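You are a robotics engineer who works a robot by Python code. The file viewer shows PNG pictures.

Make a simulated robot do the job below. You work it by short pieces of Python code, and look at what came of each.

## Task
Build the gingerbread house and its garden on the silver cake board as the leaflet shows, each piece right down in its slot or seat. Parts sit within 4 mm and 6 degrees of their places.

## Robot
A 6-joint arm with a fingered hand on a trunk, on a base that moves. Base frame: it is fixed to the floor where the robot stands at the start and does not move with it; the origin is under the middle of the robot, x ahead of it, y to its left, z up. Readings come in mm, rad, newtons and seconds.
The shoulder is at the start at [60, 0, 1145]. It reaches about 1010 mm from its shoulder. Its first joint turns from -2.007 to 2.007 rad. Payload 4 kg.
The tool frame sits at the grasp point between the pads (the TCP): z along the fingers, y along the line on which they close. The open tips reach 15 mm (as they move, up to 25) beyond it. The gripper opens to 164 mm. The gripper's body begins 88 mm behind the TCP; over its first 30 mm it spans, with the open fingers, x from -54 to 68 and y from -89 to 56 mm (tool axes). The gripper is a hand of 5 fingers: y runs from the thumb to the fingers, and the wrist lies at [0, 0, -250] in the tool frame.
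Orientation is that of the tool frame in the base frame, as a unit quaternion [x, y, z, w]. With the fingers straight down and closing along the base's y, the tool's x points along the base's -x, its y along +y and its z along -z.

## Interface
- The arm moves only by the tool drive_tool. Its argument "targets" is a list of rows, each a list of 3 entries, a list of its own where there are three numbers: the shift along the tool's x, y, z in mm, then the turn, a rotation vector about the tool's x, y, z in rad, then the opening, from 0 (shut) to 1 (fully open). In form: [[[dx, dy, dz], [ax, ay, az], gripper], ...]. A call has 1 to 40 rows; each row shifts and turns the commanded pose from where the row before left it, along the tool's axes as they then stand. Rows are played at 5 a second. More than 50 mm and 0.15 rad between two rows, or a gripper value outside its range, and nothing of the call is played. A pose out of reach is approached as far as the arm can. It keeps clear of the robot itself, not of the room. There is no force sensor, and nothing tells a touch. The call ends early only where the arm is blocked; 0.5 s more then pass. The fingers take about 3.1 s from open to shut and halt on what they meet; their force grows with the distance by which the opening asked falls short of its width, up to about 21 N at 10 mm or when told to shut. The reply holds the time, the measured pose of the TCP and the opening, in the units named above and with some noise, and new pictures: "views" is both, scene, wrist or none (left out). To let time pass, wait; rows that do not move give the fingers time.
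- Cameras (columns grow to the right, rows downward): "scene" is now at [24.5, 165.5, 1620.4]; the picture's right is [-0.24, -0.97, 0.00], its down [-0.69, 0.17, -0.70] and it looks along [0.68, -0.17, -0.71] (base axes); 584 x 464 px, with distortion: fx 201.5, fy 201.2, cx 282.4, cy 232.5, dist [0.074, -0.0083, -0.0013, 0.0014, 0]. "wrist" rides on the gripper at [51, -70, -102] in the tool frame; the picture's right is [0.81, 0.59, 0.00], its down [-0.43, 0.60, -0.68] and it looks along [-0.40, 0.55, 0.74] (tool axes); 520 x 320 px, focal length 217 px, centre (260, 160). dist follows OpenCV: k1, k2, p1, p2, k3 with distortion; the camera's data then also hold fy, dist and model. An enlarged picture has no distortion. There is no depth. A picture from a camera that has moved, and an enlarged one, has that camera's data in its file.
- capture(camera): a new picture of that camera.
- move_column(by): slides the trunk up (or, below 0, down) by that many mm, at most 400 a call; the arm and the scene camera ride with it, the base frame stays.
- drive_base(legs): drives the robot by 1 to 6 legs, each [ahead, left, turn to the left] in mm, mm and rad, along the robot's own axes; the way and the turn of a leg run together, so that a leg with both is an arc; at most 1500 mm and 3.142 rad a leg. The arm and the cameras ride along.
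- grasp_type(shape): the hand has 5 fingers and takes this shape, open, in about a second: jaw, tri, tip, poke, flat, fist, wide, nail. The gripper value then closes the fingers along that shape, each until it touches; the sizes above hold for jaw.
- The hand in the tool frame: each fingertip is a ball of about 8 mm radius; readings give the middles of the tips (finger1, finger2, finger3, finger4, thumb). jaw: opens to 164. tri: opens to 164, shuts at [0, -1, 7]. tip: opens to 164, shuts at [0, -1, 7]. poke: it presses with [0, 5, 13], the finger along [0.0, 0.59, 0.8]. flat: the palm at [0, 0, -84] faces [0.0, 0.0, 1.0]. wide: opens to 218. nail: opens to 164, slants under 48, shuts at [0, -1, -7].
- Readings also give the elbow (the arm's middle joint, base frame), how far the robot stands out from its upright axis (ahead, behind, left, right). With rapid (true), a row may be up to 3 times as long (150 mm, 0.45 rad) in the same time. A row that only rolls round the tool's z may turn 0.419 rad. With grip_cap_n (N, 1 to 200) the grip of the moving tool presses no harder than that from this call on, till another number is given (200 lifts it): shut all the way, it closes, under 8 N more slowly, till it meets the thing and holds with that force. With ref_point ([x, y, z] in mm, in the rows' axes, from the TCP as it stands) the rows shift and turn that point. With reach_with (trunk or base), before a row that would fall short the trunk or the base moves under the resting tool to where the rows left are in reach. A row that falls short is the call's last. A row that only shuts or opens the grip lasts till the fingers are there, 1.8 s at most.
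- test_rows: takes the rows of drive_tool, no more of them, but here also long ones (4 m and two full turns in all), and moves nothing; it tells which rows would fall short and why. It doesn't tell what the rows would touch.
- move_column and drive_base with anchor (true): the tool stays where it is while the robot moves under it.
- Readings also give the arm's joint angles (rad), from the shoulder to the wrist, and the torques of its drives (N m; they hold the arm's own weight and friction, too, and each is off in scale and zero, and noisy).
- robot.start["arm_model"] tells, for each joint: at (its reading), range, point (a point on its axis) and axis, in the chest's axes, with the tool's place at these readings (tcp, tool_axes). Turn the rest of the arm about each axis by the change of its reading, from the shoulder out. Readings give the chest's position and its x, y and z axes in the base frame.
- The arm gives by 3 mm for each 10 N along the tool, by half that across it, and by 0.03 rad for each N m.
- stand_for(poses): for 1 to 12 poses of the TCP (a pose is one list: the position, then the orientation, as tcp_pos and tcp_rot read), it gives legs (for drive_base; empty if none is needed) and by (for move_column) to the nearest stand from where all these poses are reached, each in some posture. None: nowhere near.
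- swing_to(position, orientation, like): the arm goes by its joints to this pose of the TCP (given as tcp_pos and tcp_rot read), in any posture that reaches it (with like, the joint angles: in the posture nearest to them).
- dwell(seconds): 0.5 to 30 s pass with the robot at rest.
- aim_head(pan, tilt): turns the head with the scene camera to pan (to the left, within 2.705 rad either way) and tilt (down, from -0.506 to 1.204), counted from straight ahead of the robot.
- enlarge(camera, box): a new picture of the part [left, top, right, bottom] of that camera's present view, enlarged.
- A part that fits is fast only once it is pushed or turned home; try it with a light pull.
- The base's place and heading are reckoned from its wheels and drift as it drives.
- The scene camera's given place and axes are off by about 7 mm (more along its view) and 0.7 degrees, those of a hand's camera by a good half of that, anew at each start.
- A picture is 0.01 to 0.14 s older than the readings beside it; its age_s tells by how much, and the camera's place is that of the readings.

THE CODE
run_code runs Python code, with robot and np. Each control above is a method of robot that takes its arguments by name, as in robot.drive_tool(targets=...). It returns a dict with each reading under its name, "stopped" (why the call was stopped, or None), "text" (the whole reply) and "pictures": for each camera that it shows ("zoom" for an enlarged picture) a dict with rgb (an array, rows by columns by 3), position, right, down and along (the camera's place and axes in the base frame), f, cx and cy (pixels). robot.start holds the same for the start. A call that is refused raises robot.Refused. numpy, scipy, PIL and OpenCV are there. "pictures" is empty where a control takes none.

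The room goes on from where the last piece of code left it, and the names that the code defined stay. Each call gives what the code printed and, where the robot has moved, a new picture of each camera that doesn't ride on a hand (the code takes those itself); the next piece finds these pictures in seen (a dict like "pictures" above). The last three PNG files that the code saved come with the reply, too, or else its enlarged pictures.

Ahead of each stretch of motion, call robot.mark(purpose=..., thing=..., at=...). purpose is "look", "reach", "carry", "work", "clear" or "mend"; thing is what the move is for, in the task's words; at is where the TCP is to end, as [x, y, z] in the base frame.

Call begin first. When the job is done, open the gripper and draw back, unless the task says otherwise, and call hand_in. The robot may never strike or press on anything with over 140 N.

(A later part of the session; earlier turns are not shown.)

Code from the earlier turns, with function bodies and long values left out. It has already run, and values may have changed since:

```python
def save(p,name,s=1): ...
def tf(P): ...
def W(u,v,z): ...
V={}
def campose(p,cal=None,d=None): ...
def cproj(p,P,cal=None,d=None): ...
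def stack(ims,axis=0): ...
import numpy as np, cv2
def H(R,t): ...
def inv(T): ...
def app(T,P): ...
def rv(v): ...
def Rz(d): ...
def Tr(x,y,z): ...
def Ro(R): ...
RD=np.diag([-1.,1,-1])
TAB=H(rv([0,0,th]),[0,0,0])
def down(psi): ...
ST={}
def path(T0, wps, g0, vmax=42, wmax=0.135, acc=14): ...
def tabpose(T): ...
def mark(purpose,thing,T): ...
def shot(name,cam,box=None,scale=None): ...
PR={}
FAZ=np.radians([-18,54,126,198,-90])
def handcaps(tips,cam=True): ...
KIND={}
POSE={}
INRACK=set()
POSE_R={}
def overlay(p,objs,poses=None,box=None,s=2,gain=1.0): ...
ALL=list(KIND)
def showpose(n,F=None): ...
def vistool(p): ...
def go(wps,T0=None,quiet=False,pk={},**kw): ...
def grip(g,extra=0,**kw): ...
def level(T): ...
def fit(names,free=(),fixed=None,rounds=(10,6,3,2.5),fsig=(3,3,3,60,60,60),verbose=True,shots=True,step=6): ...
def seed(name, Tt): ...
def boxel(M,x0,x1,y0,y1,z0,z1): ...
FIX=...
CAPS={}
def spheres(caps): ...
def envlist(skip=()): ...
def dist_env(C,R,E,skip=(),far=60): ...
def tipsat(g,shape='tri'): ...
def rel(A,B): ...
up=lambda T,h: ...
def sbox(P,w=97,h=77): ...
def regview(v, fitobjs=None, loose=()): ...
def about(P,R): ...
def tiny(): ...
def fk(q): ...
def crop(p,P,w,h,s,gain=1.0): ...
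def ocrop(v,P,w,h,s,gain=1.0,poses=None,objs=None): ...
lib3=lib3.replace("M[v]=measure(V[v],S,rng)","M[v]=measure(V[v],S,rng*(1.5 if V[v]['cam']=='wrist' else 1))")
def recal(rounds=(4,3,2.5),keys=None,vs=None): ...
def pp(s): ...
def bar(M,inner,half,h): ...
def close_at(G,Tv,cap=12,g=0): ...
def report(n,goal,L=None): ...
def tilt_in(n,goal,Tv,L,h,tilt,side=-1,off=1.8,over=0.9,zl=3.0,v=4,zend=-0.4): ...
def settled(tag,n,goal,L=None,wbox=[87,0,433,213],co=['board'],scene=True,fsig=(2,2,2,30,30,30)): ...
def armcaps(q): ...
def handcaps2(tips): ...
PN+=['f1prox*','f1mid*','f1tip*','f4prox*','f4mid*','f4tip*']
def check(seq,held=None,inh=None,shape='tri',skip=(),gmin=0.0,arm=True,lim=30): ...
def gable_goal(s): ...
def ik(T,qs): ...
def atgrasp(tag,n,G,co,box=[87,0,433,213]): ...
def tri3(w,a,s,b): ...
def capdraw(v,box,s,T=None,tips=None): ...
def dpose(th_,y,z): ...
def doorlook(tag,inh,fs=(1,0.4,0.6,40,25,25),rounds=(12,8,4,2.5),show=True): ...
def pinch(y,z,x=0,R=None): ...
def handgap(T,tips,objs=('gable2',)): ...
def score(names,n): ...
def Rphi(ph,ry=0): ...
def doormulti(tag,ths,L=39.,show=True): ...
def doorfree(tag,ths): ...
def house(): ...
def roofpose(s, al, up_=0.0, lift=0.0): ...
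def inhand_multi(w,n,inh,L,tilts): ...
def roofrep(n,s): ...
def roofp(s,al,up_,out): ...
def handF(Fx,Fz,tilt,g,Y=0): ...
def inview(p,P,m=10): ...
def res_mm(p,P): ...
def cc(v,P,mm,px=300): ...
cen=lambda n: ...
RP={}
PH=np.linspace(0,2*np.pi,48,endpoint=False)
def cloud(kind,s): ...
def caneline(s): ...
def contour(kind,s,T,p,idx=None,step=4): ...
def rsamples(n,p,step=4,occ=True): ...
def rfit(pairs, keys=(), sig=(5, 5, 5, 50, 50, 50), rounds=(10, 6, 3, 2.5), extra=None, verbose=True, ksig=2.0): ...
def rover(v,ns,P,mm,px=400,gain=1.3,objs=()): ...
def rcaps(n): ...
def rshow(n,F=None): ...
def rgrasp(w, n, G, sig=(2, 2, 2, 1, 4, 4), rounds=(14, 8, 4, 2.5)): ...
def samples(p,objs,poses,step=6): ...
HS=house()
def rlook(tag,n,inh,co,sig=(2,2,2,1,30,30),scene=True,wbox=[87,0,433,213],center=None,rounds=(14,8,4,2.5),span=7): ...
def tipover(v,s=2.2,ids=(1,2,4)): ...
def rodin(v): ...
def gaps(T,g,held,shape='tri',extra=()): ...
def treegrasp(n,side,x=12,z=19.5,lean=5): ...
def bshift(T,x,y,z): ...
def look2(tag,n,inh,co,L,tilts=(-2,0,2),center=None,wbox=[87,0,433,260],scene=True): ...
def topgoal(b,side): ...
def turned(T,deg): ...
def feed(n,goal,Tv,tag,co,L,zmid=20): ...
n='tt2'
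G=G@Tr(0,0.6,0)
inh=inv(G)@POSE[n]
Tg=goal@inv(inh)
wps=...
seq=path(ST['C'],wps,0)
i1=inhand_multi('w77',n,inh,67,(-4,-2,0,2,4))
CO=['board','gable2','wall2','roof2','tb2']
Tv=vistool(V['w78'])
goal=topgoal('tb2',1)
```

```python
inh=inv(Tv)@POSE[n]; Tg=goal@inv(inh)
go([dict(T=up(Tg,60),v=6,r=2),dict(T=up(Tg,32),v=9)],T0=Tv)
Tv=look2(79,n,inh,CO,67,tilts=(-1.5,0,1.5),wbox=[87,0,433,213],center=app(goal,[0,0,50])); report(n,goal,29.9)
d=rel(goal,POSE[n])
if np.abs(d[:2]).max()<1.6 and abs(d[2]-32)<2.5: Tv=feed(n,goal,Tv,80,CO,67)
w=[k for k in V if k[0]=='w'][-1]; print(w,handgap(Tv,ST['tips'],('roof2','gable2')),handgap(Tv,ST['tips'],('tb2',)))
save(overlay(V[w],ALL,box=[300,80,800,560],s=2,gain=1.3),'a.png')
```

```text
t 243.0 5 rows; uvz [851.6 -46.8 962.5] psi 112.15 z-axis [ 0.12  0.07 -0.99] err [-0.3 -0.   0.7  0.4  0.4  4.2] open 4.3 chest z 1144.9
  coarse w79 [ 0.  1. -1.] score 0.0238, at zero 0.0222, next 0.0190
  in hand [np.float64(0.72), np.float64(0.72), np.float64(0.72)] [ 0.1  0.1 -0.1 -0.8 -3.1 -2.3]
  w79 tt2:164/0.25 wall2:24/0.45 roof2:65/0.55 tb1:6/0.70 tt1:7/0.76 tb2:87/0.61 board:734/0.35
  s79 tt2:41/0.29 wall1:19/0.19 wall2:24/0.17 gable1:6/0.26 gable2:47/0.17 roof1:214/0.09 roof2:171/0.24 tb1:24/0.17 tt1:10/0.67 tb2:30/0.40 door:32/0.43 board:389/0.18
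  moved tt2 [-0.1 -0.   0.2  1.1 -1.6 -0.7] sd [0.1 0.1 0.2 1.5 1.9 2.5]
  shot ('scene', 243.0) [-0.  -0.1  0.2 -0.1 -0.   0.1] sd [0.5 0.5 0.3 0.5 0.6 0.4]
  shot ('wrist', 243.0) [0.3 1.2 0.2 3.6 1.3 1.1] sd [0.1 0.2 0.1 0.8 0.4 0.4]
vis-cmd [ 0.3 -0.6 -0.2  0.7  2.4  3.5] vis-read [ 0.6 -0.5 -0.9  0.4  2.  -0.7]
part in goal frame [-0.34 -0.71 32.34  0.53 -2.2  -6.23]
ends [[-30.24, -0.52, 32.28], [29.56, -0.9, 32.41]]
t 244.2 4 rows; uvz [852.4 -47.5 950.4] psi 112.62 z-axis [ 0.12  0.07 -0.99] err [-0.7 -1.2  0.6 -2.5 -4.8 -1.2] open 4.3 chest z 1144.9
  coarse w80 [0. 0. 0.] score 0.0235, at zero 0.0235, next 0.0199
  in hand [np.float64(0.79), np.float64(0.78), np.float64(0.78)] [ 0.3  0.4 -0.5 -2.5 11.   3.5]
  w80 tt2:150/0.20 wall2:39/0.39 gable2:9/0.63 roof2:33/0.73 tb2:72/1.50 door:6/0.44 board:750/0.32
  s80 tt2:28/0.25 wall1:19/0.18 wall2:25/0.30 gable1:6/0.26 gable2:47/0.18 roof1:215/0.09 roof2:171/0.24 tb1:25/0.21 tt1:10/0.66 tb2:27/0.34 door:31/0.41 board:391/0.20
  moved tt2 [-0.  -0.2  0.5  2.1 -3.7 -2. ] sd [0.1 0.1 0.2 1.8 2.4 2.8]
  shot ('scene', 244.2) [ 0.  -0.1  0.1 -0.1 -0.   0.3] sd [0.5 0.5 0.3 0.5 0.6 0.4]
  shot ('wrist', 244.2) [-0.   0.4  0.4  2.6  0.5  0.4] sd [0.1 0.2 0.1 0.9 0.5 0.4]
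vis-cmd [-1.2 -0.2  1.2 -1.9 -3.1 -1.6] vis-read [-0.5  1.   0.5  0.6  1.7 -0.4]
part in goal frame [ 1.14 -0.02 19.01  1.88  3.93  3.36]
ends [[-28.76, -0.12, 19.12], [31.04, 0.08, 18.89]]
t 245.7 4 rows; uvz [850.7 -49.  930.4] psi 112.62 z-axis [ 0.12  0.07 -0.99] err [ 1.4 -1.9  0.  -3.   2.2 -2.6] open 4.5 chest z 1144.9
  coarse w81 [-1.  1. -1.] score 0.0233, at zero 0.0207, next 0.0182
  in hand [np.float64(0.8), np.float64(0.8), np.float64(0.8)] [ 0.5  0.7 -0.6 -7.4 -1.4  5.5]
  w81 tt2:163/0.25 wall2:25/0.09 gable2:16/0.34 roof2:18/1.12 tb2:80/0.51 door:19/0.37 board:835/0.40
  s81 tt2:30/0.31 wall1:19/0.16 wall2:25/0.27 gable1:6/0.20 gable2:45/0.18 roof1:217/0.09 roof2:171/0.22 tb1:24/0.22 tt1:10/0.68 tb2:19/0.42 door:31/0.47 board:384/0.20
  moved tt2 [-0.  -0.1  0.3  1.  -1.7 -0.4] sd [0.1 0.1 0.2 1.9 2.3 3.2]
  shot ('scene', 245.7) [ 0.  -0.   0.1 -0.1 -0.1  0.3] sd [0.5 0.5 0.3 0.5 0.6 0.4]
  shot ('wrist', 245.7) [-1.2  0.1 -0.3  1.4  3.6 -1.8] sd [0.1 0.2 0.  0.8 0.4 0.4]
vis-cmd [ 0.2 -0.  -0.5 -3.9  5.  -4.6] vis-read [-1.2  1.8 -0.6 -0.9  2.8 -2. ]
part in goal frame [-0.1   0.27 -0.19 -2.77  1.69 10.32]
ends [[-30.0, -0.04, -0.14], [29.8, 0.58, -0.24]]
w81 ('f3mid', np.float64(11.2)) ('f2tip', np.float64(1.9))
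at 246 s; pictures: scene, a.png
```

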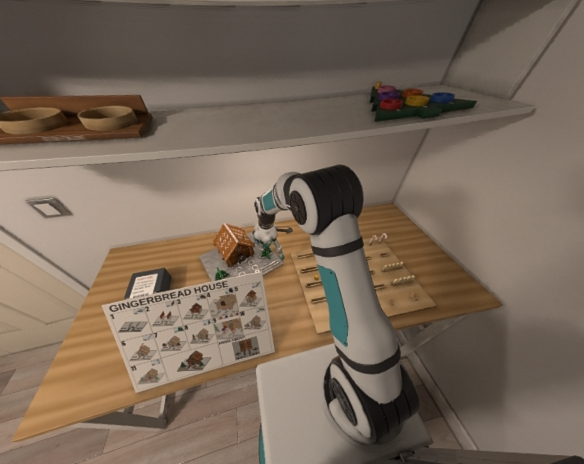

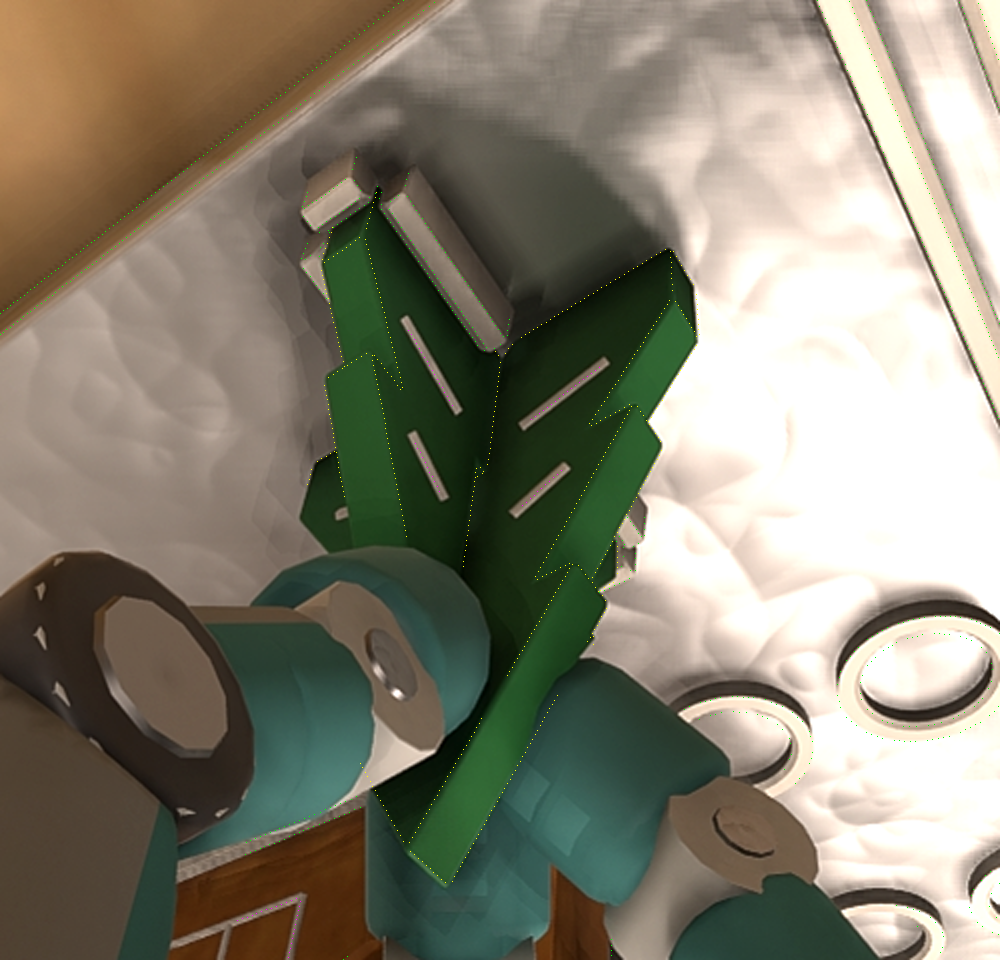

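```python
mark('clear','tree top',ST['C']); grip(0.12)
Tv=settled(82,n,goal,29.9,wbox=[87,0,433,213],co=['board','gable2','tb2'],fsig=(2,2,2,30,30,30))
print(lib3[:lib3.find('def calib')][:200])
import dis
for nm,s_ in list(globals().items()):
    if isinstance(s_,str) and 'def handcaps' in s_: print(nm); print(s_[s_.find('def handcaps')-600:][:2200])
print([ (np.round(a,0).tolist(),np.round(b,0).tolist(),r) for a,b,r in handcaps(tipsat(0.11,'tri'))])
def capover(v,P,mm,px=900,gain=1.2):
    p=V[v]; w=int(mm/res_mm(p,P)); u0,v0=cproj(p,P)[0]; l,t=int(max(u0-w/2,0)),int(max(v0-w/2,0)); s=px/w
    im=cv2.resize(np.clip(p['rgb'][t:t+w,l:l+w]*gain,0,255).astype(np.uint8),None,fx=s,fy=s,interpolation=cv2.INTER_CUBIC); R,o=campose(p)
    Tt=vistool(V['w'+v[1:]]) if 'w'+v[1:] in V else p['T']
    for a,b,r in handcaps(p['tips']):
        pts=[]
        for C in (app(Tt,a),app(Tt,b)):
            d=C-o; d/=np.linalg.norm(d); e=np.cross(d,[0,0,1.]); e/=np.linalg.norm(e); f=np.cross(d,e); pts.append(cproj(p,C+r*(np.cos(PH)[:,None]*e+np.sin(PH)[:,None]*f)))
        h=cv2.convexHull(((np.concatenate(pts)-[l,t])*s).astype(np.int32)); cv2.polylines(im,[h],True,(255,255,0),1)
    return im
save(stack([capover('s78',app(vistool(V['w78']),[0,0,-60]),260,600),capover('s71',app(vistool(V['w71']),[0,0,-60]),260,600)],1),'a.png')
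Pg=app(POSE['board'],[31.9,-110,2]); save(crop(V['w82'],Pg,260,260,4,0.9),'b.png')
print({k:round(PR[k],2) for k in('gri','gro','hgum','Xgum','Ygum1','Ygum2','cri','cro','hcane','Xcane','Ycane','Ydoor','dH','dL')})
```

```text
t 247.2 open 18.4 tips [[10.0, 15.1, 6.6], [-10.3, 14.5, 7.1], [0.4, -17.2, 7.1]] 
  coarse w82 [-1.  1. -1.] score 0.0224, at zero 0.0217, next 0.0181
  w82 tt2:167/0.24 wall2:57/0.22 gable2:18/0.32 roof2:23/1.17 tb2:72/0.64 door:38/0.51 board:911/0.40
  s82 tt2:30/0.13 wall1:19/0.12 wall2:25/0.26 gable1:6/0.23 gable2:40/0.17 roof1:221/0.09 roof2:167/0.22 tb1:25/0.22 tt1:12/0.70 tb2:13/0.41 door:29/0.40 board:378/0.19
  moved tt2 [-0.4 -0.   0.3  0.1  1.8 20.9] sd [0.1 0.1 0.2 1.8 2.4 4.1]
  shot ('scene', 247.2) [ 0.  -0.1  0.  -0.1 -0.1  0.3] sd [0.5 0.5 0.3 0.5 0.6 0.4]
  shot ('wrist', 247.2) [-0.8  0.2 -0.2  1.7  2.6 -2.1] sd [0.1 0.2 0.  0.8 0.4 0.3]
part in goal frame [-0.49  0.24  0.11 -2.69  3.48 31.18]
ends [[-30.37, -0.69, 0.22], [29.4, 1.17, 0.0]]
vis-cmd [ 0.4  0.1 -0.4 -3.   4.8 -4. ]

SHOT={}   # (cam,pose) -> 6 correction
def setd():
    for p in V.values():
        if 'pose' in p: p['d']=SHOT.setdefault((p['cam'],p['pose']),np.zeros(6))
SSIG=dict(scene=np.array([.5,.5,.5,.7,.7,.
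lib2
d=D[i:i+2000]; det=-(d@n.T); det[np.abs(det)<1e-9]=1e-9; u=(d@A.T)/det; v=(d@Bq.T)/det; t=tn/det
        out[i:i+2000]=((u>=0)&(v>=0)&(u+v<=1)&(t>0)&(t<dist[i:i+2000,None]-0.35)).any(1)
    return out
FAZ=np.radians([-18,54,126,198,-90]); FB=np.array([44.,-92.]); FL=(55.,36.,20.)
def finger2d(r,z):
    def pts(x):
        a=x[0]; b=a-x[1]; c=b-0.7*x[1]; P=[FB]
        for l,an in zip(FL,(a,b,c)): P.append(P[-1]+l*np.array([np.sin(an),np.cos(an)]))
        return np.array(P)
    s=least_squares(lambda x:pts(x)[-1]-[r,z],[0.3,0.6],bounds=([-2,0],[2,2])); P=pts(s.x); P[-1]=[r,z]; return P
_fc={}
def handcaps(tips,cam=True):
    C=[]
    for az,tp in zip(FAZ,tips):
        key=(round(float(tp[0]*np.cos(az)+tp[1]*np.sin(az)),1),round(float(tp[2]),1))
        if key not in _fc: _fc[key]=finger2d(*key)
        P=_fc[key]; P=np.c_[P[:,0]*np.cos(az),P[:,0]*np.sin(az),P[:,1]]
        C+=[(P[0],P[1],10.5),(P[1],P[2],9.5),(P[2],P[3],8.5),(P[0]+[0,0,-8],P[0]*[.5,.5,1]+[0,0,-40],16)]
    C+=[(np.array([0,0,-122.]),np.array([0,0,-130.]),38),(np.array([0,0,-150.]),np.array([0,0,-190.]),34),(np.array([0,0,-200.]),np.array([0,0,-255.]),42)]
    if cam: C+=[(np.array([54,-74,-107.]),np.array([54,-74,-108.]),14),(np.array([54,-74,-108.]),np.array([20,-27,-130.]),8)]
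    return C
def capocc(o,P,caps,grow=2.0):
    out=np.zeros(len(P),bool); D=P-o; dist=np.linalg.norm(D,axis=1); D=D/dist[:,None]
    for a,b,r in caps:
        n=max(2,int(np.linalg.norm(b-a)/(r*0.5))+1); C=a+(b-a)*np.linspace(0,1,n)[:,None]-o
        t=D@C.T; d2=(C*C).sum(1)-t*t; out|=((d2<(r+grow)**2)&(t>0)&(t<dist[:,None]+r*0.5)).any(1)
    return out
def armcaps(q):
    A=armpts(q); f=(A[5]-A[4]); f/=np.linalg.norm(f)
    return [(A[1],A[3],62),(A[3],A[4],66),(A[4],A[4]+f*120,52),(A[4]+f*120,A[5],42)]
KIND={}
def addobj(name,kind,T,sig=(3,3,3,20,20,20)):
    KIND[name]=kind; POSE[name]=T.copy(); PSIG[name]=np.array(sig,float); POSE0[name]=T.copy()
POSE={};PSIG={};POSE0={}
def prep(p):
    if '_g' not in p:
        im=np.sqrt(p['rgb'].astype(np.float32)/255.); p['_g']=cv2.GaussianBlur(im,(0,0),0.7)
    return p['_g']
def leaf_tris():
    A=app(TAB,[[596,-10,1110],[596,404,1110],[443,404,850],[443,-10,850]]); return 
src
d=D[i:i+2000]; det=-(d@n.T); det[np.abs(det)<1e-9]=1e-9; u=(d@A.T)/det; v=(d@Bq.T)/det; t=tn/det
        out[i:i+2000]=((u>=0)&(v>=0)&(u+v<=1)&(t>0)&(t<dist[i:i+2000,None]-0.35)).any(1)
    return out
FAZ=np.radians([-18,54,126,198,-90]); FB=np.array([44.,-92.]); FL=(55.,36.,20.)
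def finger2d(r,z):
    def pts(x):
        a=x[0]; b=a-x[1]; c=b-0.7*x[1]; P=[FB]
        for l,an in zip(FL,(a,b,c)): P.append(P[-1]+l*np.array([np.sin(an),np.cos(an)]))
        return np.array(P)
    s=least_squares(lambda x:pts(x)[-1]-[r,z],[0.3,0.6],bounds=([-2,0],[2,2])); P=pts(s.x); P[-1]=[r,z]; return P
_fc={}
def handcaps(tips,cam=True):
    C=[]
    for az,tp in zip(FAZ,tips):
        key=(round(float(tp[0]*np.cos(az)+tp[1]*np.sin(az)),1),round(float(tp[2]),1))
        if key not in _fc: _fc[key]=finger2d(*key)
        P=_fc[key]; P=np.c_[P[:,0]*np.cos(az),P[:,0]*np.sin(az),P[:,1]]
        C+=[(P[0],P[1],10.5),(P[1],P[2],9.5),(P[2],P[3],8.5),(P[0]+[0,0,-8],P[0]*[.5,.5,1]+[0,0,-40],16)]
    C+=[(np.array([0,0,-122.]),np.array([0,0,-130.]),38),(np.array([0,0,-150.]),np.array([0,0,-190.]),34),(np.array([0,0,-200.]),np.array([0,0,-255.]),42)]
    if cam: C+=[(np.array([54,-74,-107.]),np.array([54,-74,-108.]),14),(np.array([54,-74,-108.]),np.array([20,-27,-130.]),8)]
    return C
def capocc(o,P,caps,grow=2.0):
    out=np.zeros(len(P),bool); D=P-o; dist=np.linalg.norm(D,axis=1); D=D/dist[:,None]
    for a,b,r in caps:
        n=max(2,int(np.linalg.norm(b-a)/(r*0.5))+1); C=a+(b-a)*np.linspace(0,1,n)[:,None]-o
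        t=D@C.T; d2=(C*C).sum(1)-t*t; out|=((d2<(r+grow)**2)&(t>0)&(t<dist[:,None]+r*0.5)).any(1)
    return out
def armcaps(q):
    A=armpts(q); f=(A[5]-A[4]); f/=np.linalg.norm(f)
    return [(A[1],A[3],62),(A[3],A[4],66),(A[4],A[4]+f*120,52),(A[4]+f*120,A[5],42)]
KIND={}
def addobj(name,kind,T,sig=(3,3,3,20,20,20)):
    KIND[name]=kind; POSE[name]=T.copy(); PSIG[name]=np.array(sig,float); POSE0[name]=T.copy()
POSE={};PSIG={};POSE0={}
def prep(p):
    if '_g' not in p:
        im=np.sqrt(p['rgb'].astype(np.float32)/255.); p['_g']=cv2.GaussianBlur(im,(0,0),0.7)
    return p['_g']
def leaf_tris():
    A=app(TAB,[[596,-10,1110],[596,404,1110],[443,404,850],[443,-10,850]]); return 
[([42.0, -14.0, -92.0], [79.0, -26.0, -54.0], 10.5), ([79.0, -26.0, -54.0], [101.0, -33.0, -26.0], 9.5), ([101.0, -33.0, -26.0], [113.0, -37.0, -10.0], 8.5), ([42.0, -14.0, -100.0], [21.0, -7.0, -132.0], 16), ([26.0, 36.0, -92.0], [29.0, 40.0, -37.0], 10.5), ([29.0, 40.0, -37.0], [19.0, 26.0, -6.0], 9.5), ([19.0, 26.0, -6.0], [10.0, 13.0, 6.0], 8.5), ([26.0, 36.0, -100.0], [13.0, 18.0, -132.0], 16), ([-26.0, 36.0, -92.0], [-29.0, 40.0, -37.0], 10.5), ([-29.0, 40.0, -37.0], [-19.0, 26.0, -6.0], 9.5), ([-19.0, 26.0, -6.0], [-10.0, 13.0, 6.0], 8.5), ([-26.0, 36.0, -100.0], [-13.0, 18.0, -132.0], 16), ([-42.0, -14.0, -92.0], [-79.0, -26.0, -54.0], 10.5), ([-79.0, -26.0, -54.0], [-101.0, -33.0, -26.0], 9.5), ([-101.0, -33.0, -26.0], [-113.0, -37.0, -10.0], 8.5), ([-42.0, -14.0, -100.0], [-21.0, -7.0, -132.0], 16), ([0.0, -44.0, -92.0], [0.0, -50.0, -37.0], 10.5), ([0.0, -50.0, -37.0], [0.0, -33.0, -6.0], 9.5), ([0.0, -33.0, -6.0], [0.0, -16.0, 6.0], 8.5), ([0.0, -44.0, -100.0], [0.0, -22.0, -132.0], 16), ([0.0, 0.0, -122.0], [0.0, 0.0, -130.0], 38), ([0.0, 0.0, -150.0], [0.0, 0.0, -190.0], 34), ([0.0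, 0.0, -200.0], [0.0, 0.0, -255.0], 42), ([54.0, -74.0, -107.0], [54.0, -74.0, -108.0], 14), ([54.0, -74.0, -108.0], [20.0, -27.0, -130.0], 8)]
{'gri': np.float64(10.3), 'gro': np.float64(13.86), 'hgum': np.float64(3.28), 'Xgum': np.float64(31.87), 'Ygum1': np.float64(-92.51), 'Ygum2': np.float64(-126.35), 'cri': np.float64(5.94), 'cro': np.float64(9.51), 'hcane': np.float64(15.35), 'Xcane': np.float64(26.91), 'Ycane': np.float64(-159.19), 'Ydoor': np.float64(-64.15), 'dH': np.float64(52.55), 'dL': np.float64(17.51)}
at 247 s; pictures: scene, a.png, b.png
```

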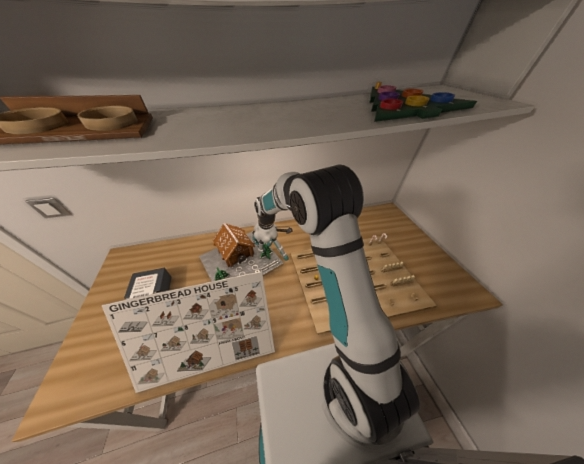

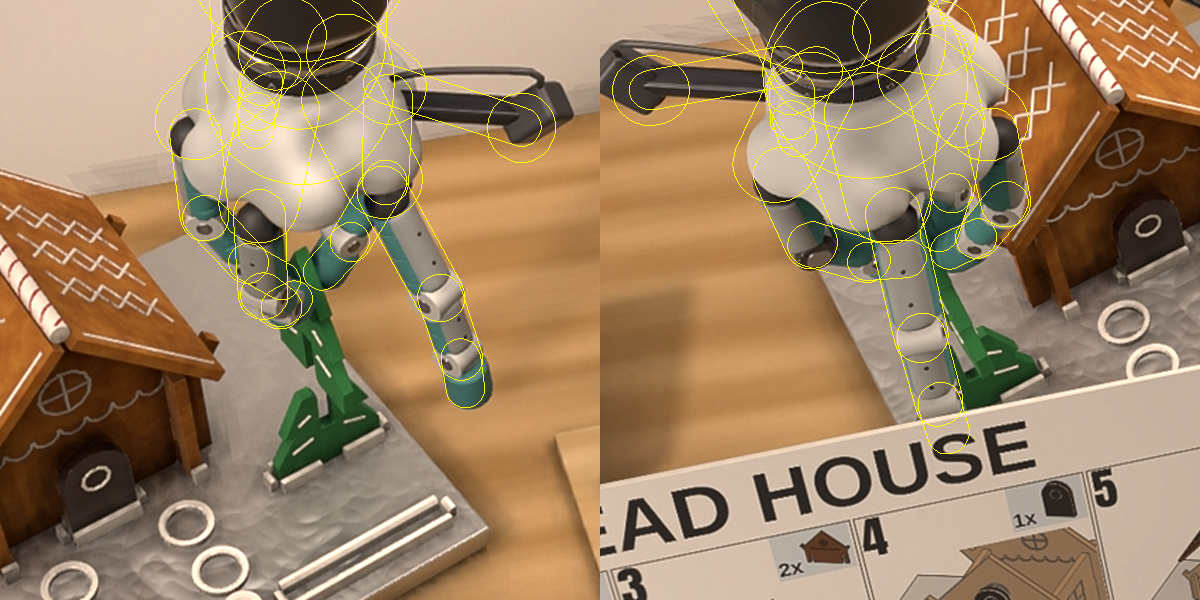

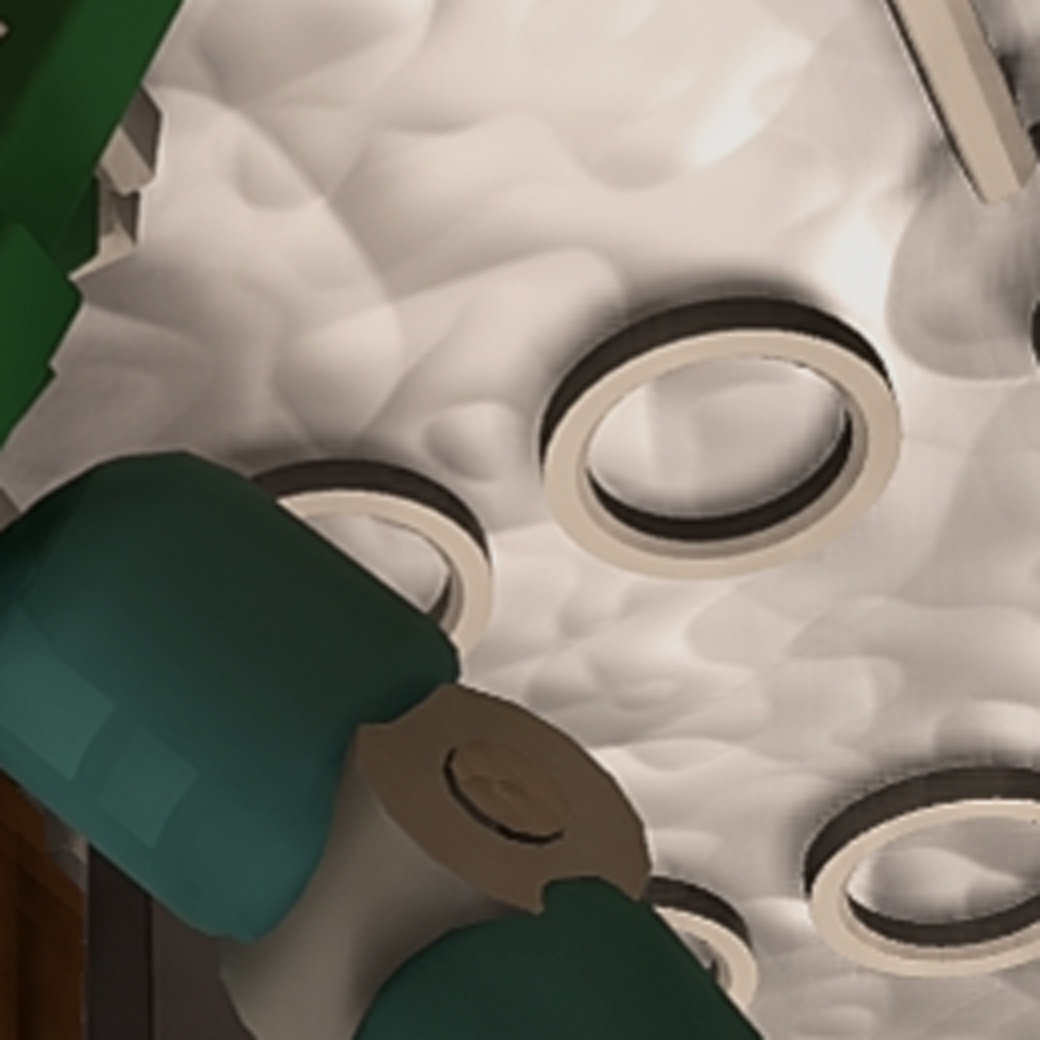

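```python
_hc0=globals().get('_hc0',handcaps)
def handcaps(tips,cam=True):
    C=_hc0(tips,cam)
    if cam: C[-2]=(np.array([55,-76,-108.]),np.array([58,-80,-116.]),17)
    return C
B0=level(POSE['board'])
def ringpos(side,k): return app(B0,[side*PR['Xgum'],PR['Ygum1'] if k==1 else PR['Ygum2'],-0.4])
def gumR(psi,al,be):
    # psi: tool y direction in the board frame (90 = to the back); tilt al towards azimuth be (0 = front, + = to the right)
    d=np.array([np.sin(np.radians(be)),-np.cos(np.radians(be)),0]); ax=np.cross([0,0,1.],d)
    return B0[:3,:3]@rv(ax*np.radians(al))@Rz(psi-90)@RD
def gumT(P,R,shape='jaw',r=16.3,low=8.6):
    az=FAZ if shape=='jaw' else FAZ[[1,2,4]]; dz=(np.c_[r*np.cos(az),r*np.sin(az),0*az]@R.T)[:,2]; zc=low-dz.min()
    return H(R,P+[0,0,zc]-R@[0,0,6.5]),zc+dz
Ehouse=[e for e in envlist() if e[0] in('roof1','roof2','gable2','door','wall1','wall2','tb1','tb2','tt1','tt2','leaflet','strut')]
SPH={}
def clear(T,g,shape='jaw',E=None,skip=()):
    if (g,shape) not in SPH: SPH[(g,shape)]=spheres(handcaps(tipsat(g,shape)))
    C,R,L=SPH[(g,shape)]; d,w=dist_env(app(T,C),R,Ehouse if E is None else E,skip=[k for k in CAPS if k!='rod'] if not skip else skip,far=25); i=d.argmin(); return d[i],PN[L[i]]+'/'+w[i]
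import time; t0=time.time()
for side in (1,-1):
  for al in (10,14,18,22,26):
    out=[]
    for be in (-30,-15,0,15,30,45):
        for psi in range(0,360,12):
            T,z=gumT(ringpos(side,1)+[0,0,2.5],gumR(psi,al,be*side)); d,w=clear(T,0.14); out.append((round(d,1),w,psi,be*side))
    out.sort(reverse=True); print(side,al,out[:5])
print(time.time()-t0)
```

```text
1 10 [(np.float64(-12.7), 'thmid/wall2', 240, -15), (np.float64(-12.7), 'thmid/door', 300, -30), (np.float64(-12.7), 'f4mid/wall2', 168, -15), (np.float64(-12.7), 'f4mid/door', 228, -30), (np.float64(-12.7), 'f3mid/wall2', 96, -15)]
1 14 [(np.float64(-11.3), 'thprox/roof2', 288, 15), (np.float64(-11.3), 'f4prox/roof2', 216, 15), (np.float64(-11.3), 'f3prox/roof2', 144, 15), (np.float64(-11.3), 'f2prox/roof2', 72, 15), (np.float64(-11.3), 'f1prox/roof2', 0, 15)]
1 18 [(np.float64(-6.1), 'thprox/roof2', 216, 0), (np.float64(-6.1), 'f4prox/roof2', 144, 0), (np.float64(-6.1), 'f3prox/roof2', 72, 0), (np.float64(-6.1), 'f2prox/roof2', 0, 0), (np.float64(-6.1), 'f1prox/roof2', 288, 0)]
1 22 [(np.float64(-4.2), 'thprox/gable2', 276, -15), (np.float64(-4.2), 'f4prox/gable2', 204, -15), (np.float64(-4.2), 'f3prox/gable2', 132, -15), (np.float64(-4.2), 'f2prox/gable2', 60, -15), (np.float64(-4.2), 'f1prox/gable2', 348, -15)]
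1 26 [(np.float64(-0.3), 'thmid/door', 276, -15), (np.float64(-0.3), 'f4mid/door', 204, -15), (np.float64(-0.3), 'f3mid/door', 132, -15), (np.float64(-0.3), 'f2mid/door', 60, -15), (np.float64(-0.3), 'f1mid/door', 348, -15)]
-1 10 [(np.float64(-12.6), 'thmid/door', 240, 30), (np.float64(-12.6), 'f4mid/door', 168, 30), (np.float64(-12.6), 'f3mid/door', 96, 30), (np.float64(-12.6), 'f2mid/door', 24, 30), (np.float64(-12.6), 'f1mid/door', 312, 30)]
-1 14 [(np.float64(-11.2), 'thmid/door', 240, -15), (np.float64(-11.2), 'thbase/roof1', 240, -30), (np.float64(-11.2), 'f4mid/door', 168, -15), (np.float64(-11.2), 'f4base/roof1', 168, -30), (np.float64(-11.2), 'f3mid/door', 96, -15)]
-1 18 [(np.float64(-5.3), 'thprox/roof1', 324, 0), (np.float64(-5.3), 'f4prox/roof1', 252, 0), (np.float64(-5.3), 'f3prox/roof1', 180, 0), (np.float64(-5.3), 'f2prox/roof1', 108, 0), (np.float64(-5.3), 'f1prox/roof1', 36, 0)]
-1 22 [(np.float64(-4.2), 'thprox/gable2', 264, 15), (np.float64(-4.2), 'f4prox/gable2', 192, 15), (np.float64(-4.2), 'f3prox/gable2', 120, 15), (np.float64(-4.2), 'f2prox/gable2', 48, 15), (np.float64(-4.2), 'f1prox/gable2', 336, 15)]
-1 26 [(np.float64(-0.2), 'thprox/gable2', 264, 15), (np.float64(-0.2), 'f4prox/gable2', 192, 15), (np.float64(-0.2), 'f3prox/gable2', 120, 15), (np.float64(-0.2), 'f2prox/gable2', 48, 15), (np.float64(-0.2), 'f1prox/gable2', 336, 15)]
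7.378458499908447
at 247 s; pictures: none, as the robot has not moved
```

```python
Eall=envlist()
def armclear(T,q0=None):
    q,e=ik(T,np.array([-0.4,0.6,0,1.6,0,0.4,0]) if q0 is None else q0); C,R,L=spheres(armcaps(q)); d,w=dist_env(C,R,[e_ for e_ in Eall if e_[0] in('leaflet','strut','shelf','shelf2')],skip=list(CAPS),far=99); return d.min(),q,e
for side in (1,-1):
  for al in (24,28,32,36,40):
    for be in (-20,-10,0,10,20,30):
        out=[]
        for psi in range(0,72,4):
            T,z=gumT(ringpos(side,1)+[0,0,2.5],gumR(psi+54,al,be)); d,w=clear(T,0.13); out.append((round(float(d),1),w,psi+54))
        out.sort(reverse=True); T,z=gumT(ringpos(side,1)+[0,0,2.5],gumR(out[0][2],al,be)); a,q,e=armclear(T)
        if out[0][0]>-2.5: print(side,'al',al,'be',be,out[0],'arm %.0f q5 %.2f q6 %.2f'%(a,q[4],q[5]),'tips z',(z).round(0))
```

```text
1 al 24 be -20 (-2.2, 'f2prox/gable2', 62) arm 58 q5 -0.64 q6 0.26 tips z [14. 21. 20. 12.  9.]
1 al 24 be -10 (-0.9, 'f2prox/gable2', 62) arm 60 q5 -0.38 q6 0.19 tips z [15. 21. 19. 11.  9.]
1 al 24 be 0 (-1.8, 'f2mid/door', 66) arm 65 q5 0.10 q6 0.17 tips z [15. 21. 18. 10.  9.]
1 al 28 be -20 (1.6, 'f2prox/gable2', 54) arm 43 q5 -1.05 q6 0.21 tips z [16. 23. 21. 12.  9.]
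1 al 28 be -10 (1.2, 'f2prox/roof2', 58) arm 45 q5 -0.87 q6 0.11 tips z [16. 23. 20. 11.  9.]
1 al 28 be 0 (0.2, 'f2prox/roof2', 62) arm 51 q5 0.31 q6 0.06 tips z [17. 23. 19. 10.  9.]
1 al 28 be 10 (-1.0, 'f2prox/roof2', 66) arm 63 q5 1.00 q6 0.14 tips z [17. 23. 18.  9.  9.]
1 al 28 be 20 (-2.1, 'f2mid/door', 74) arm 79 q5 1.06 q6 0.25 tips z [17. 22. 17.  9.  9.]
1 al 32 be -20 (3.8, 'f3prox/roof2', 122) arm 27 q5 -1.56 q6 0.21 tips z [ 9. 17. 25. 22. 11.]
1 al 32 be -10 (2.8, 'f2mid/door', 58) arm 30 q5 1.19 q6 -0.11 tips z [17. 25. 21. 11.  9.]
1 al 32 be 0 (2.5, 'f2mid/door', 62) arm 38 q5 -0.43 q6 -0.05 tips z [18. 25. 20. 10.  9.]
1 al 32 be 10 (1.7, 'f2prox/roof2', 66) arm 54 q5 1.77 q6 0.14 tips z [18. 24. 19.  9.  9.]
1 al 32 be 20 (0.1, 'f2mid/door', 74) arm 73 q5 1.48 q6 0.25 tips z [18. 24. 18.  9.  9.]
1 al 32 be 30 (-1.3, 'f2prox/roof2', 78) arm 93 q5 1.29 q6 0.37 tips z [20. 25. 18.  9. 10.]
1 al 36 be -20 (5.9, 'f3mid/door', 122) arm 12 q5 -1.96 q6 0.26 tips z [ 9. 18. 27. 23. 12.]
1 al 36 be -10 (5.5, 'f2prox/roof2', 54) arm 15 q5 0.64 q6 -0.19 tips z [19. 27. 22. 11.  9.]
1 al 36 be 0 (4.1, 'f2prox/roof2', 58) arm 26 q5 -0.16 q6 -0.16 tips z [19. 26. 20.  9.  9.]
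1 al 36 be 10 (4.0, 'f2prox/roof2', 66) arm 46 q5 -0.87 q6 -0.21 tips z [19. 26. 20.  9.  9.]
1 al 36 be 20 (2.4, 'f2mid/door', 74) arm 68 q5 -1.31 q6 -0.30 tips z [19. 26. 19.  9.  9.]
1 al 36 be 30 (0.5, 'f2prox/roof2', 78) arm 92 q5 1.53 q6 0.40 tips z [21. 26. 19.  9. 10.]
1 al 40 be -20 (7.3, 'f3prox/roof2', 118) arm -4 q5 0.94 q6 -0.34 tips z [ 9. 19. 28. 23. 11.]
1 al 40 be -10 (6.9, 'f2tip/door', 54) arm -0 q5 0.46 q6 -0.29 tips z [19. 28. 23. 11.  9.]
1 al 40 be 0 (6.1, 'f2prox/roof2', 58) arm 16 q5 -0.11 q6 -0.28 tips z [20. 28. 21.  9.  9.]
1 al 40 be 10 (5.7, 'f2tip/door', 66) arm 40 q5 -0.65 q6 -0.31 tips z [20. 28. 21.  9.  9.]
1 al 40 be 20 (4.7, 'f2tip/door', 74) arm 66 q5 -1.08 q6 -0.37 tips z [20. 28. 20.  9.  9.]
1 al 40 be 30 (2.2, 'f2prox/roof2', 78) arm 91 q5 1.72 q6 0.46 tips z [22. 28. 20.  9. 10.]
-1 al 24 be -10 (-1.8, 'f3mid/door', 110) arm 41 q5 -0.57 q6 0.23 tips z [ 9. 17. 21. 16.  9.]
-1 al 24 be 0 (-0.9, 'f3prox/roof1', 114) arm 45 q5 -0.22 q6 0.18 tips z [10. 18. 21. 15.  9.]
-1 al 24 be 10 (-0.9, 'f3prox/gable2', 118) arm 52 q5 0.27 q6 0.18 tips z [11. 19. 21. 15.  9.]
-1 al 24 be 20 (-2.2, 'f3prox/gable2', 118) arm 61 q5 0.59 q6 0.24 tips z [12. 20. 21. 14.  9.]
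-1 al 28 be -20 (-1.1, 'f3mid/door', 106) arm 23 q5 -1.05 q6 0.28 tips z [ 9. 17. 22. 17.  9.]
-1 al 28 be -10 (-0.3, 'f3prox/roof1', 114) arm 26 q5 -1.03 q6 0.17 tips z [ 9. 18. 23. 17.  9.]
-1 al 28 be 0 (1.0, 'f3prox/roof1', 118) arm 31 q5 -0.61 q6 0.08 tips z [10. 19. 23. 17.  9.]
-1 al 28 be 10 (1.8, 'f3prox/roof1', 122) arm 38 q5 0.71 q6 0.09 tips z [11. 20. 23. 16.  9.]
-1 al 28 be 20 (1.5, 'f2prox/gable2', 54) arm 48 q5 1.03 q6 0.18 tips z [21. 23. 16.  9. 12.]
-1 al 28 be 30 (-0.0, 'f2prox/gable2', 62) arm 61 q5 1.04 q6 0.29 tips z [21. 23. 15.  9. 12.]
-1 al 32 be -20 (1.1, 'f3mid/door', 106) arm 7 q5 -1.42 q6 0.28 tips z [ 9. 18. 24. 18.  9.]
-1 al 32 be -10 (2.5, 'f3prox/roof1', 114) arm 10 q5 -1.66 q6 0.17 tips z [ 9. 19. 24. 18.  9.]
-1 al 32 be 0 (3.4, 'f3mid/door', 118) arm 16 q5 0.87 q6 -0.07 tips z [10. 20. 25. 18.  9.]
-1 al 32 be 10 (3.6, 'f3mid/door', 122) arm 25 q5 -1.01 q6 -0.08 tips z [11. 21. 25. 17.  9.]
-1 al 32 be 20 (4.2, 'f2prox/roof1', 58) arm 36 q5 1.62 q6 0.18 tips z [22. 25. 17.  9. 11.]
-1 al 32 be 30 (3.7, 'f2prox/gable2', 62) arm 53 q5 1.39 q6 0.30 tips z [23. 25. 16.  9. 12.]
-1 al 36 be -20 (1.6, 'wrist/leaflet', 106) arm -8 q5 -1.74 q6 0.33 tips z [ 9. 19. 26. 19.  9.]
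-1 al 36 be -10 (4.5, 'wrist/leaflet', 114) arm -5 q5 1.01 q6 -0.23 tips z [ 9. 20. 26. 19.  9.]
-1 al 36 be 0 (5.0, 'f3mid/door', 118) arm 2 q5 0.37 q6 -0.17 tips z [10. 21. 27. 19.  9.]
-1 al 36 be 10 (6.1, 'f2prox/roof1', 54) arm 11 q5 -0.47 q6 -0.17 tips z [22. 27. 19.  9. 11.]
-1 al 36 be 20 (6.8, 'f2mid/door', 58) arm 25 q5 -1.08 q6 -0.24 tips z [23. 27. 18.  9. 12.]
-1 al 36 be 30 (6.2, 'f3mid/door', 62) arm 46 q5 -4.59 q6 0.34 tips z [24. 27. 17.  9. 13.]
-1 al 40 be 0 (3.6, 'wrist/leaflet', 54) arm -13 q5 0.25 q6 -0.28 tips z [20. 28. 20.  9.  9.]
-1 al 40 be 10 (8.0, 'f2tip/door', 54) arm -2 q5 -0.32 q6 -0.28 tips z [23. 28. 19.  9. 11.]
-1 al 40 be 20 (7.7, 'f2prox/roof1', 62) arm 16 q5 -0.83 q6 -0.33 tips z [23. 28. 19.  9. 11.]
-1 al 40 be 30 (6.7, 'f3mid/door', 62) arm 41 q5 1.91 q6 0.40 tips z [26. 28. 18.  9. 13.]
at 247 s; pictures: none, as the robot has not moved
```

```python
for k in POSE_R: print(k,tf(POSE_R[k][:3,3]).round(1))
# rack slots as obstacles
HL=dict(wall=PR['wL'],gable=PR['gL'],roof=PR['rL'],ttop=29.9,tbase=29.9,fence=44.2,door=PR['dL'])
for k in POSE_R:
    u_,v_,_=tf(POSE_R[k][:3,3]); hl=HL[KIND[k]]
    for sg in(1,-1): FIX['rail_%s%d'%(k,sg)]=boxel(TAB,u_+sg*6.2-2.2,u_+sg*6.2+2.2,v_-hl,v_+hl,848,859)
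    for sg in(1,-1): FIX['stop_%s%d'%(k,sg)]=boxel(TAB,u_-4,u_+4,v_+sg*(hl+2.8)-2.2,v_+sg*(hl+2.8)+2.2,848,859)
FIX['rack']=boxel(TAB,468,842,-652,-167,840,849.9)
CYL={}
for sd,nm in((-1,'L'),(1,'R')):
    for k in(1,2): CYL['ring%s%d'%(nm,k)]=(ringpos(sd,k),10.3,13.9,3.6)
    CYL['sock'+nm]=(app(B0,[sd*PR['Xcane'],PR['Ycane'],-0.4]),0,9.5,15.7)
CYL['btop']=(app(B0,[0,-100,-5.4]),0,75,5)
_de0=globals().get('_de0',dist_env)
def dist_env(C,R,E,skip=(),far=60):
    best,who=_de0(C,R,E,skip,far)
    for n_,(c,r0,r1,h) in CYL.items():
        if n_ in skip: continue
        rr=np.linalg.norm(C[:,:2]-c[:2],axis=1); a=np.maximum(rr-r1,r0-rr) if r0>0 else rr-r1; b=np.abs(C[:,2]-c[2]-h/2)-h/2
        d=np.minimum(np.maximum(a,b),0)+np.hypot(np.maximum(a,0),np.maximum(b,0))-R; k=d<best; best[k]=d[k]; who[k]=n_
    return best,who
# finger tips are 8 mm balls
_hc1=globals().get('_hc1',handcaps)
def handcaps(tips,cam=True):
    C=_hc1(tips,cam)
    for i in range(5): a,b,r=C[4*i+2]; C[4*i+2]=(a,b,8.0)
    return C
SPH={}
ZG=10.8
def gumplace(P,psi,al,be,hz,edge=9.8):
    R=gumR(psi,al,be); d=B0[:3,:3]@np.array([np.sin(np.radians(be)),-np.cos(np.radians(be)),0]); ax=-R[:,2]
    e=d-(d@ax)*ax; e/=np.linalg.norm(e); c=P+edge*d+[0,0,hz]-9.44*e
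    return H(R,c+ax*(ZG+6.5))
LOW=tuple(k for k in CYL if k[:4] in('ring','btop'))
def evalplace(side,k,psi,al,be,others,grel=0.15):
    P=ringpos(side,k); T=gumplace(P,psi,al,be,0)
    if (0.107,'jaw') not in SPH: clear(T,0.107)
    C,R,L=SPH[(0.107,'jaw')]; m=(L%4==2)&(L<20)
    for hz in np.arange(0.5,6,0.5):
        d,w=dist_env(app(up(T,hz),C[m]),R[m],[],skip=tuple(CAPS)+('sockL','sockR'))
        if d.min()>0.0: break
    T=up(T,hz); sk=[c for c in CAPS if c not in others]+list(LOW)
    a=clear(T,0.107,skip=sk+['sockL','sockR']); b=clear(T,grel,skip=sk+['sockL','sockR']); s=clear(T,0.107,E=[],skip=list(CAPS)+list(LOW))
    return T,hz,min(a,b),s
GOAL=dict(red=(-1,1),yellow=(1,1),purple=(-1,2),orange=(1,2))
for c,(sd,k) in GOAL.items(): CAPS['g_'+c]=[(ringpos(sd,k)+[0,0,8],ringpos(sd,k)+[0,0,9.7],9.0)]
t0=time.time()
for sd in(1,-1):
  for al in(18,22,26,30):
    for be in(-20,-10,0,10,20):
        out=[]
        for psi in range(54,126,6):
            T,hz,a,s=evalplace(sd,1,psi,al,be,['rod']); out.append((round(float(a[0]),1),a[1],psi,hz,T))
        out.sort(key=lambda x:-x[0]); a,q,e=armclear(out[0][4])
        if out[0][0]>0: print(sd,al,be,out[0][:4],'arm %.0f q5 %.2f q6 %.2f'%(a,q[4],q[5]))
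print(time.time()-t0)
```

```text
wall1 [ 654.6 -254.7  850.8]
wall2 [ 653.1 -424.1  850.9]
gable1 [ 808.  -260.   850.7]
gable2 [ 808.  -444.7  850.6]
roof1 [ 728.2 -259.5  849.8]
roof2 [ 728.  -443.8  849.9]
tb1 [ 583.8 -214.8  849.8]
tt1 [ 583.7 -299.5  849.9]
tb2 [ 583.7 -384.3  849.8]
tt2 [ 583.7 -469.   849.8]
fence1 [ 653.4 -578.5  849.8]
fence2 [ 583.5 -578.7  849.8]
door [ 728.2 -593.3  850.8]
1 26 -20 (2.6, 'f3prox/roof2', 120, np.float64(2.0)) arm 45 q5 -0.87 q6 0.22
1 26 -10 (2.6, 'f2prox/roof2', 54, np.float64(2.0)) arm 47 q5 -0.61 q6 0.14
1 26 0 (1.7, 'f2prox/roof2', 60, np.float64(3.0)) arm 54 q5 0.17 q6 0.11
1 26 10 (0.6, 'f2prox/roof2', 66, np.float64(3.5)) arm 65 q5 0.75 q6 0.17
1 30 -20 (4.7, 'f3mid/door', 120, np.float64(2.5)) arm 29 q5 -1.37 q6 0.20
1 30 -10 (4.6, 'f2mid/door', 54, np.float64(3.0)) arm 31 q5 1.59 q6 -0.09
1 30 0 (4.7, 'f2mid/door', 60, np.float64(4.0)) arm 40 q5 -1.32 q6 -0.02
1 30 10 (3.8, 'f2prox/roof2', 66, np.float64(4.0)) arm 55 q5 1.46 q6 0.13
1 30 20 (2.7, 'f2mid/door', 78, np.float64(4.5)) arm 74 q5 1.30 q6 0.25
-1 22 10 (0.2, 'f3mid/door', 120, np.float64(2.5)) arm 55 q5 0.20 q6 0.22
-1 26 -20 (0.3, 'f3prox/roof1', 108, np.float64(3.0)) arm 26 q5 -0.90 q6 0.29
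-1 26 -10 (1.2, 'f3prox/roof1', 114, np.float64(3.5)) arm 29 q5 -0.80 q6 0.19
-1 26 0 (2.2, 'f3prox/roof1', 120, np.float64(3.0)) arm 34 q5 -0.37 q6 0.12
-1 26 10 (3.3, 'f2prox/roof1', 54, np.float64(2.0)) arm 40 q5 0.46 q6 0.12
-1 26 20 (3.1, 'f2prox/roof1', 60, np.float64(2.0)) arm 50 q5 0.83 q6 0.20
-1 30 -20 (3.7, 'f3mid/door', 102, np.float64(4.5)) arm 9 q5 -1.26 q6 0.28
-1 30 -10 (4.4, 'f3prox/roof1', 114, np.float64(4.0)) arm 12 q5 -1.40 q6 0.16
-1 30 0 (5.5, 'f3prox/roof1', 120, np.float64(4.0)) arm 18 q5 -1.59 q6 0.05
-1 30 10 (5.6, 'f2mid/door', 54, np.float64(3.0)) arm 26 q5 -1.55 q6 -0.06
-1 30 20 (5.7, 'f2mid/door', 60, np.float64(2.5)) arm 37 q5 1.40 q6 0.18
6.949495315551758
at 247 s; pictures: none, as the robot has not moved
```

```python
for sd,oth in((1,['g_yellow','g_purple','g_red']),(-1,['g_red','g_yellow'])):
  res_=[]
  for al in(8,12,16,20):
    for be in(-45,-30,-15,0,15,30,45):
        out=[]
        for psi in range(54,126,6):
            T,hz,a,s=evalplace(sd,2,psi,al,be,oth+['rod']); out.append((round(float(min(a[0]-1,s[0]+1.5)),1),round(float(a[0]),1),a[1],round(float(s[0]),1),psi,float(hz),al,be))
        out.sort(key=lambda x:-x[0]); res_.append(out[0])
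  res_.sort(key=lambda x:-x[0])
  for r_ in res_[:8]: print(sd,r_)
Erk=[e for e in envlist() if e[0][:4] in('rail','stop','fenc')]
for c in GOAL:
    out=[]
    for psi in range(-36,36,4):
        T=H(down(psi),RP[c][:3,3]+[0,0,ZG+6.5]); out.append((round(float(clear(T,0.16,E=Erk,skip=[c]+['g_'+k for k in GOAL])[0]),1),psi))
    print(c,sorted(out,reverse=True)[:6],min(out))
```

```text
1 (1.4, 5.6, 'f3tip/g_yellow', -0.1, 108, 0.5, 20, 45)
1 (1.2, 2.2, 'f3tip/g_yellow', -0.2, 114, 0.5, 12, 15)
1 (1.0, 4.0, 'f3tip/g_yellow', -0.5, 108, 0.5, 16, 45)
1 (0.7, 1.7, 'f3tip/g_yellow', 0.1, 114, 0.5, 12, 30)
1 (0.7, 2.3, 'f3tip/g_yellow', -0.8, 108, 0.5, 12, 45)
1 (0.7, 4.4, 'f3tip/g_yellow', -0.8, 114, 0.5, 16, 15)
1 (0.4, 2.3, 'f3tip/g_yellow', -1.1, 114, 0.5, 12, 0)
1 (0.4, 2.9, 'f3tip/g_yellow', -1.1, 120, 0.5, 16, -30)
-1 (1.4, 5.6, 'f2tip/g_red', -0.1, 72, 0.5, 20, -45)
-1 (1.2, 2.2, 'f2tip/g_red', -0.2, 66, 0.5, 12, -15)
-1 (1.0, 2.7, 'f2tip/g_red', -0.5, 66, 0.5, 16, -45)
-1 (0.7, 2.3, 'f2tip/g_red', -0.8, 72, 0.5, 12, -45)
-1 (0.7, 1.7, 'f2tip/g_red', 0.1, 66, 0.5, 12, -30)
-1 (0.7, 4.4, 'f2tip/g_red', -0.8, 66, 0.5, 16, -15)
-1 (0.4, 2.3, 'f2tip/g_red', -1.1, 66, 0.5, 12, 0)
-1 (0.4, 3.8, 'f2tip/g_red', -1.1, 66, 0.5, 16, -30)
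red [(-2.1, 0), (-2.5, 4), (-2.5, -4), (-3.1, 8), (-3.1, -8), (-3.6, 12)] (-5.0, -36)
yellow [(-4.5, -36), (-5.0, 32), (-5.0, -32), (-5.4, 28), (-5.4, -28), (-5.6, 24)] (-5.7, -20)
purple [(5.2, 20), (4.6, 16), (3.8, 24), (3.5, 12), (2.6, 28), (2.5, 8)] (-1.7, -20)
orange [(-3.3, 0), (-4.0, 4), (-4.0, -4), (-4.6, 8), (-4.6, -8), (-5.0, 12)] (-5.9, -36)
at 247 s; pictures: none, as the robot has not moved
```

```python
def fixover(v,P,mm,px=560,gain=1.3):
    p=V[v]; w=int(mm/res_mm(p,P)); u0,v0=cproj(p,P)[0]; l,t=int(max(u0-w/2,0)),int(max(v0-w/2,0)); s=px/w
    im=cv2.resize(np.clip(p['rgb'][t:t+w,l:l+w]*gain,0,255).astype(np.uint8),None,fx=s,fy=s,interpolation=cv2.INTER_CUBIC); R,o=campose(p)
    for k,(M,poly,hl) in FIX.items():
        if k[:4] not in('rail','stop'): continue
        for x,z in poly:
            X=app(M,np.c_[np.full(80,x),np.linspace(-hl,hl,80),np.full(80,max(z,849.9))]); X=X[((X-o)@R)[:,2]>20]
            if len(X)==0: continue
            for a,b in (cproj(p,X)-[l,t])*s:
                if 0<=a<im.shape[1]-1 and 0<=b<im.shape[0]-1: im[int(b):int(b)+2,int(a):int(a)+2]=(0,255,255) if z>852 else (255,0,255)
    cv2.putText(im,v,(3,14),0,0.5,(255,255,0)); return im
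gp=lambda c:RP[c][:3,3]+[0,0,8]
save(stack([stack([fixover('w69',gp('yellow'),110),fixover('w40',gp('yellow'),90)],1),stack([fixover('w22',gp('orange'),90),fixover('w12',gp('red'),90)],1)]),'a.png')
save(stack([fixover('w60',app(TAB,[583.7,-195,855]),70),fixover('w76',gp('red'),90)],1),'b.png')
```

```text
at 247 s; pictures: a.png, b.png
```

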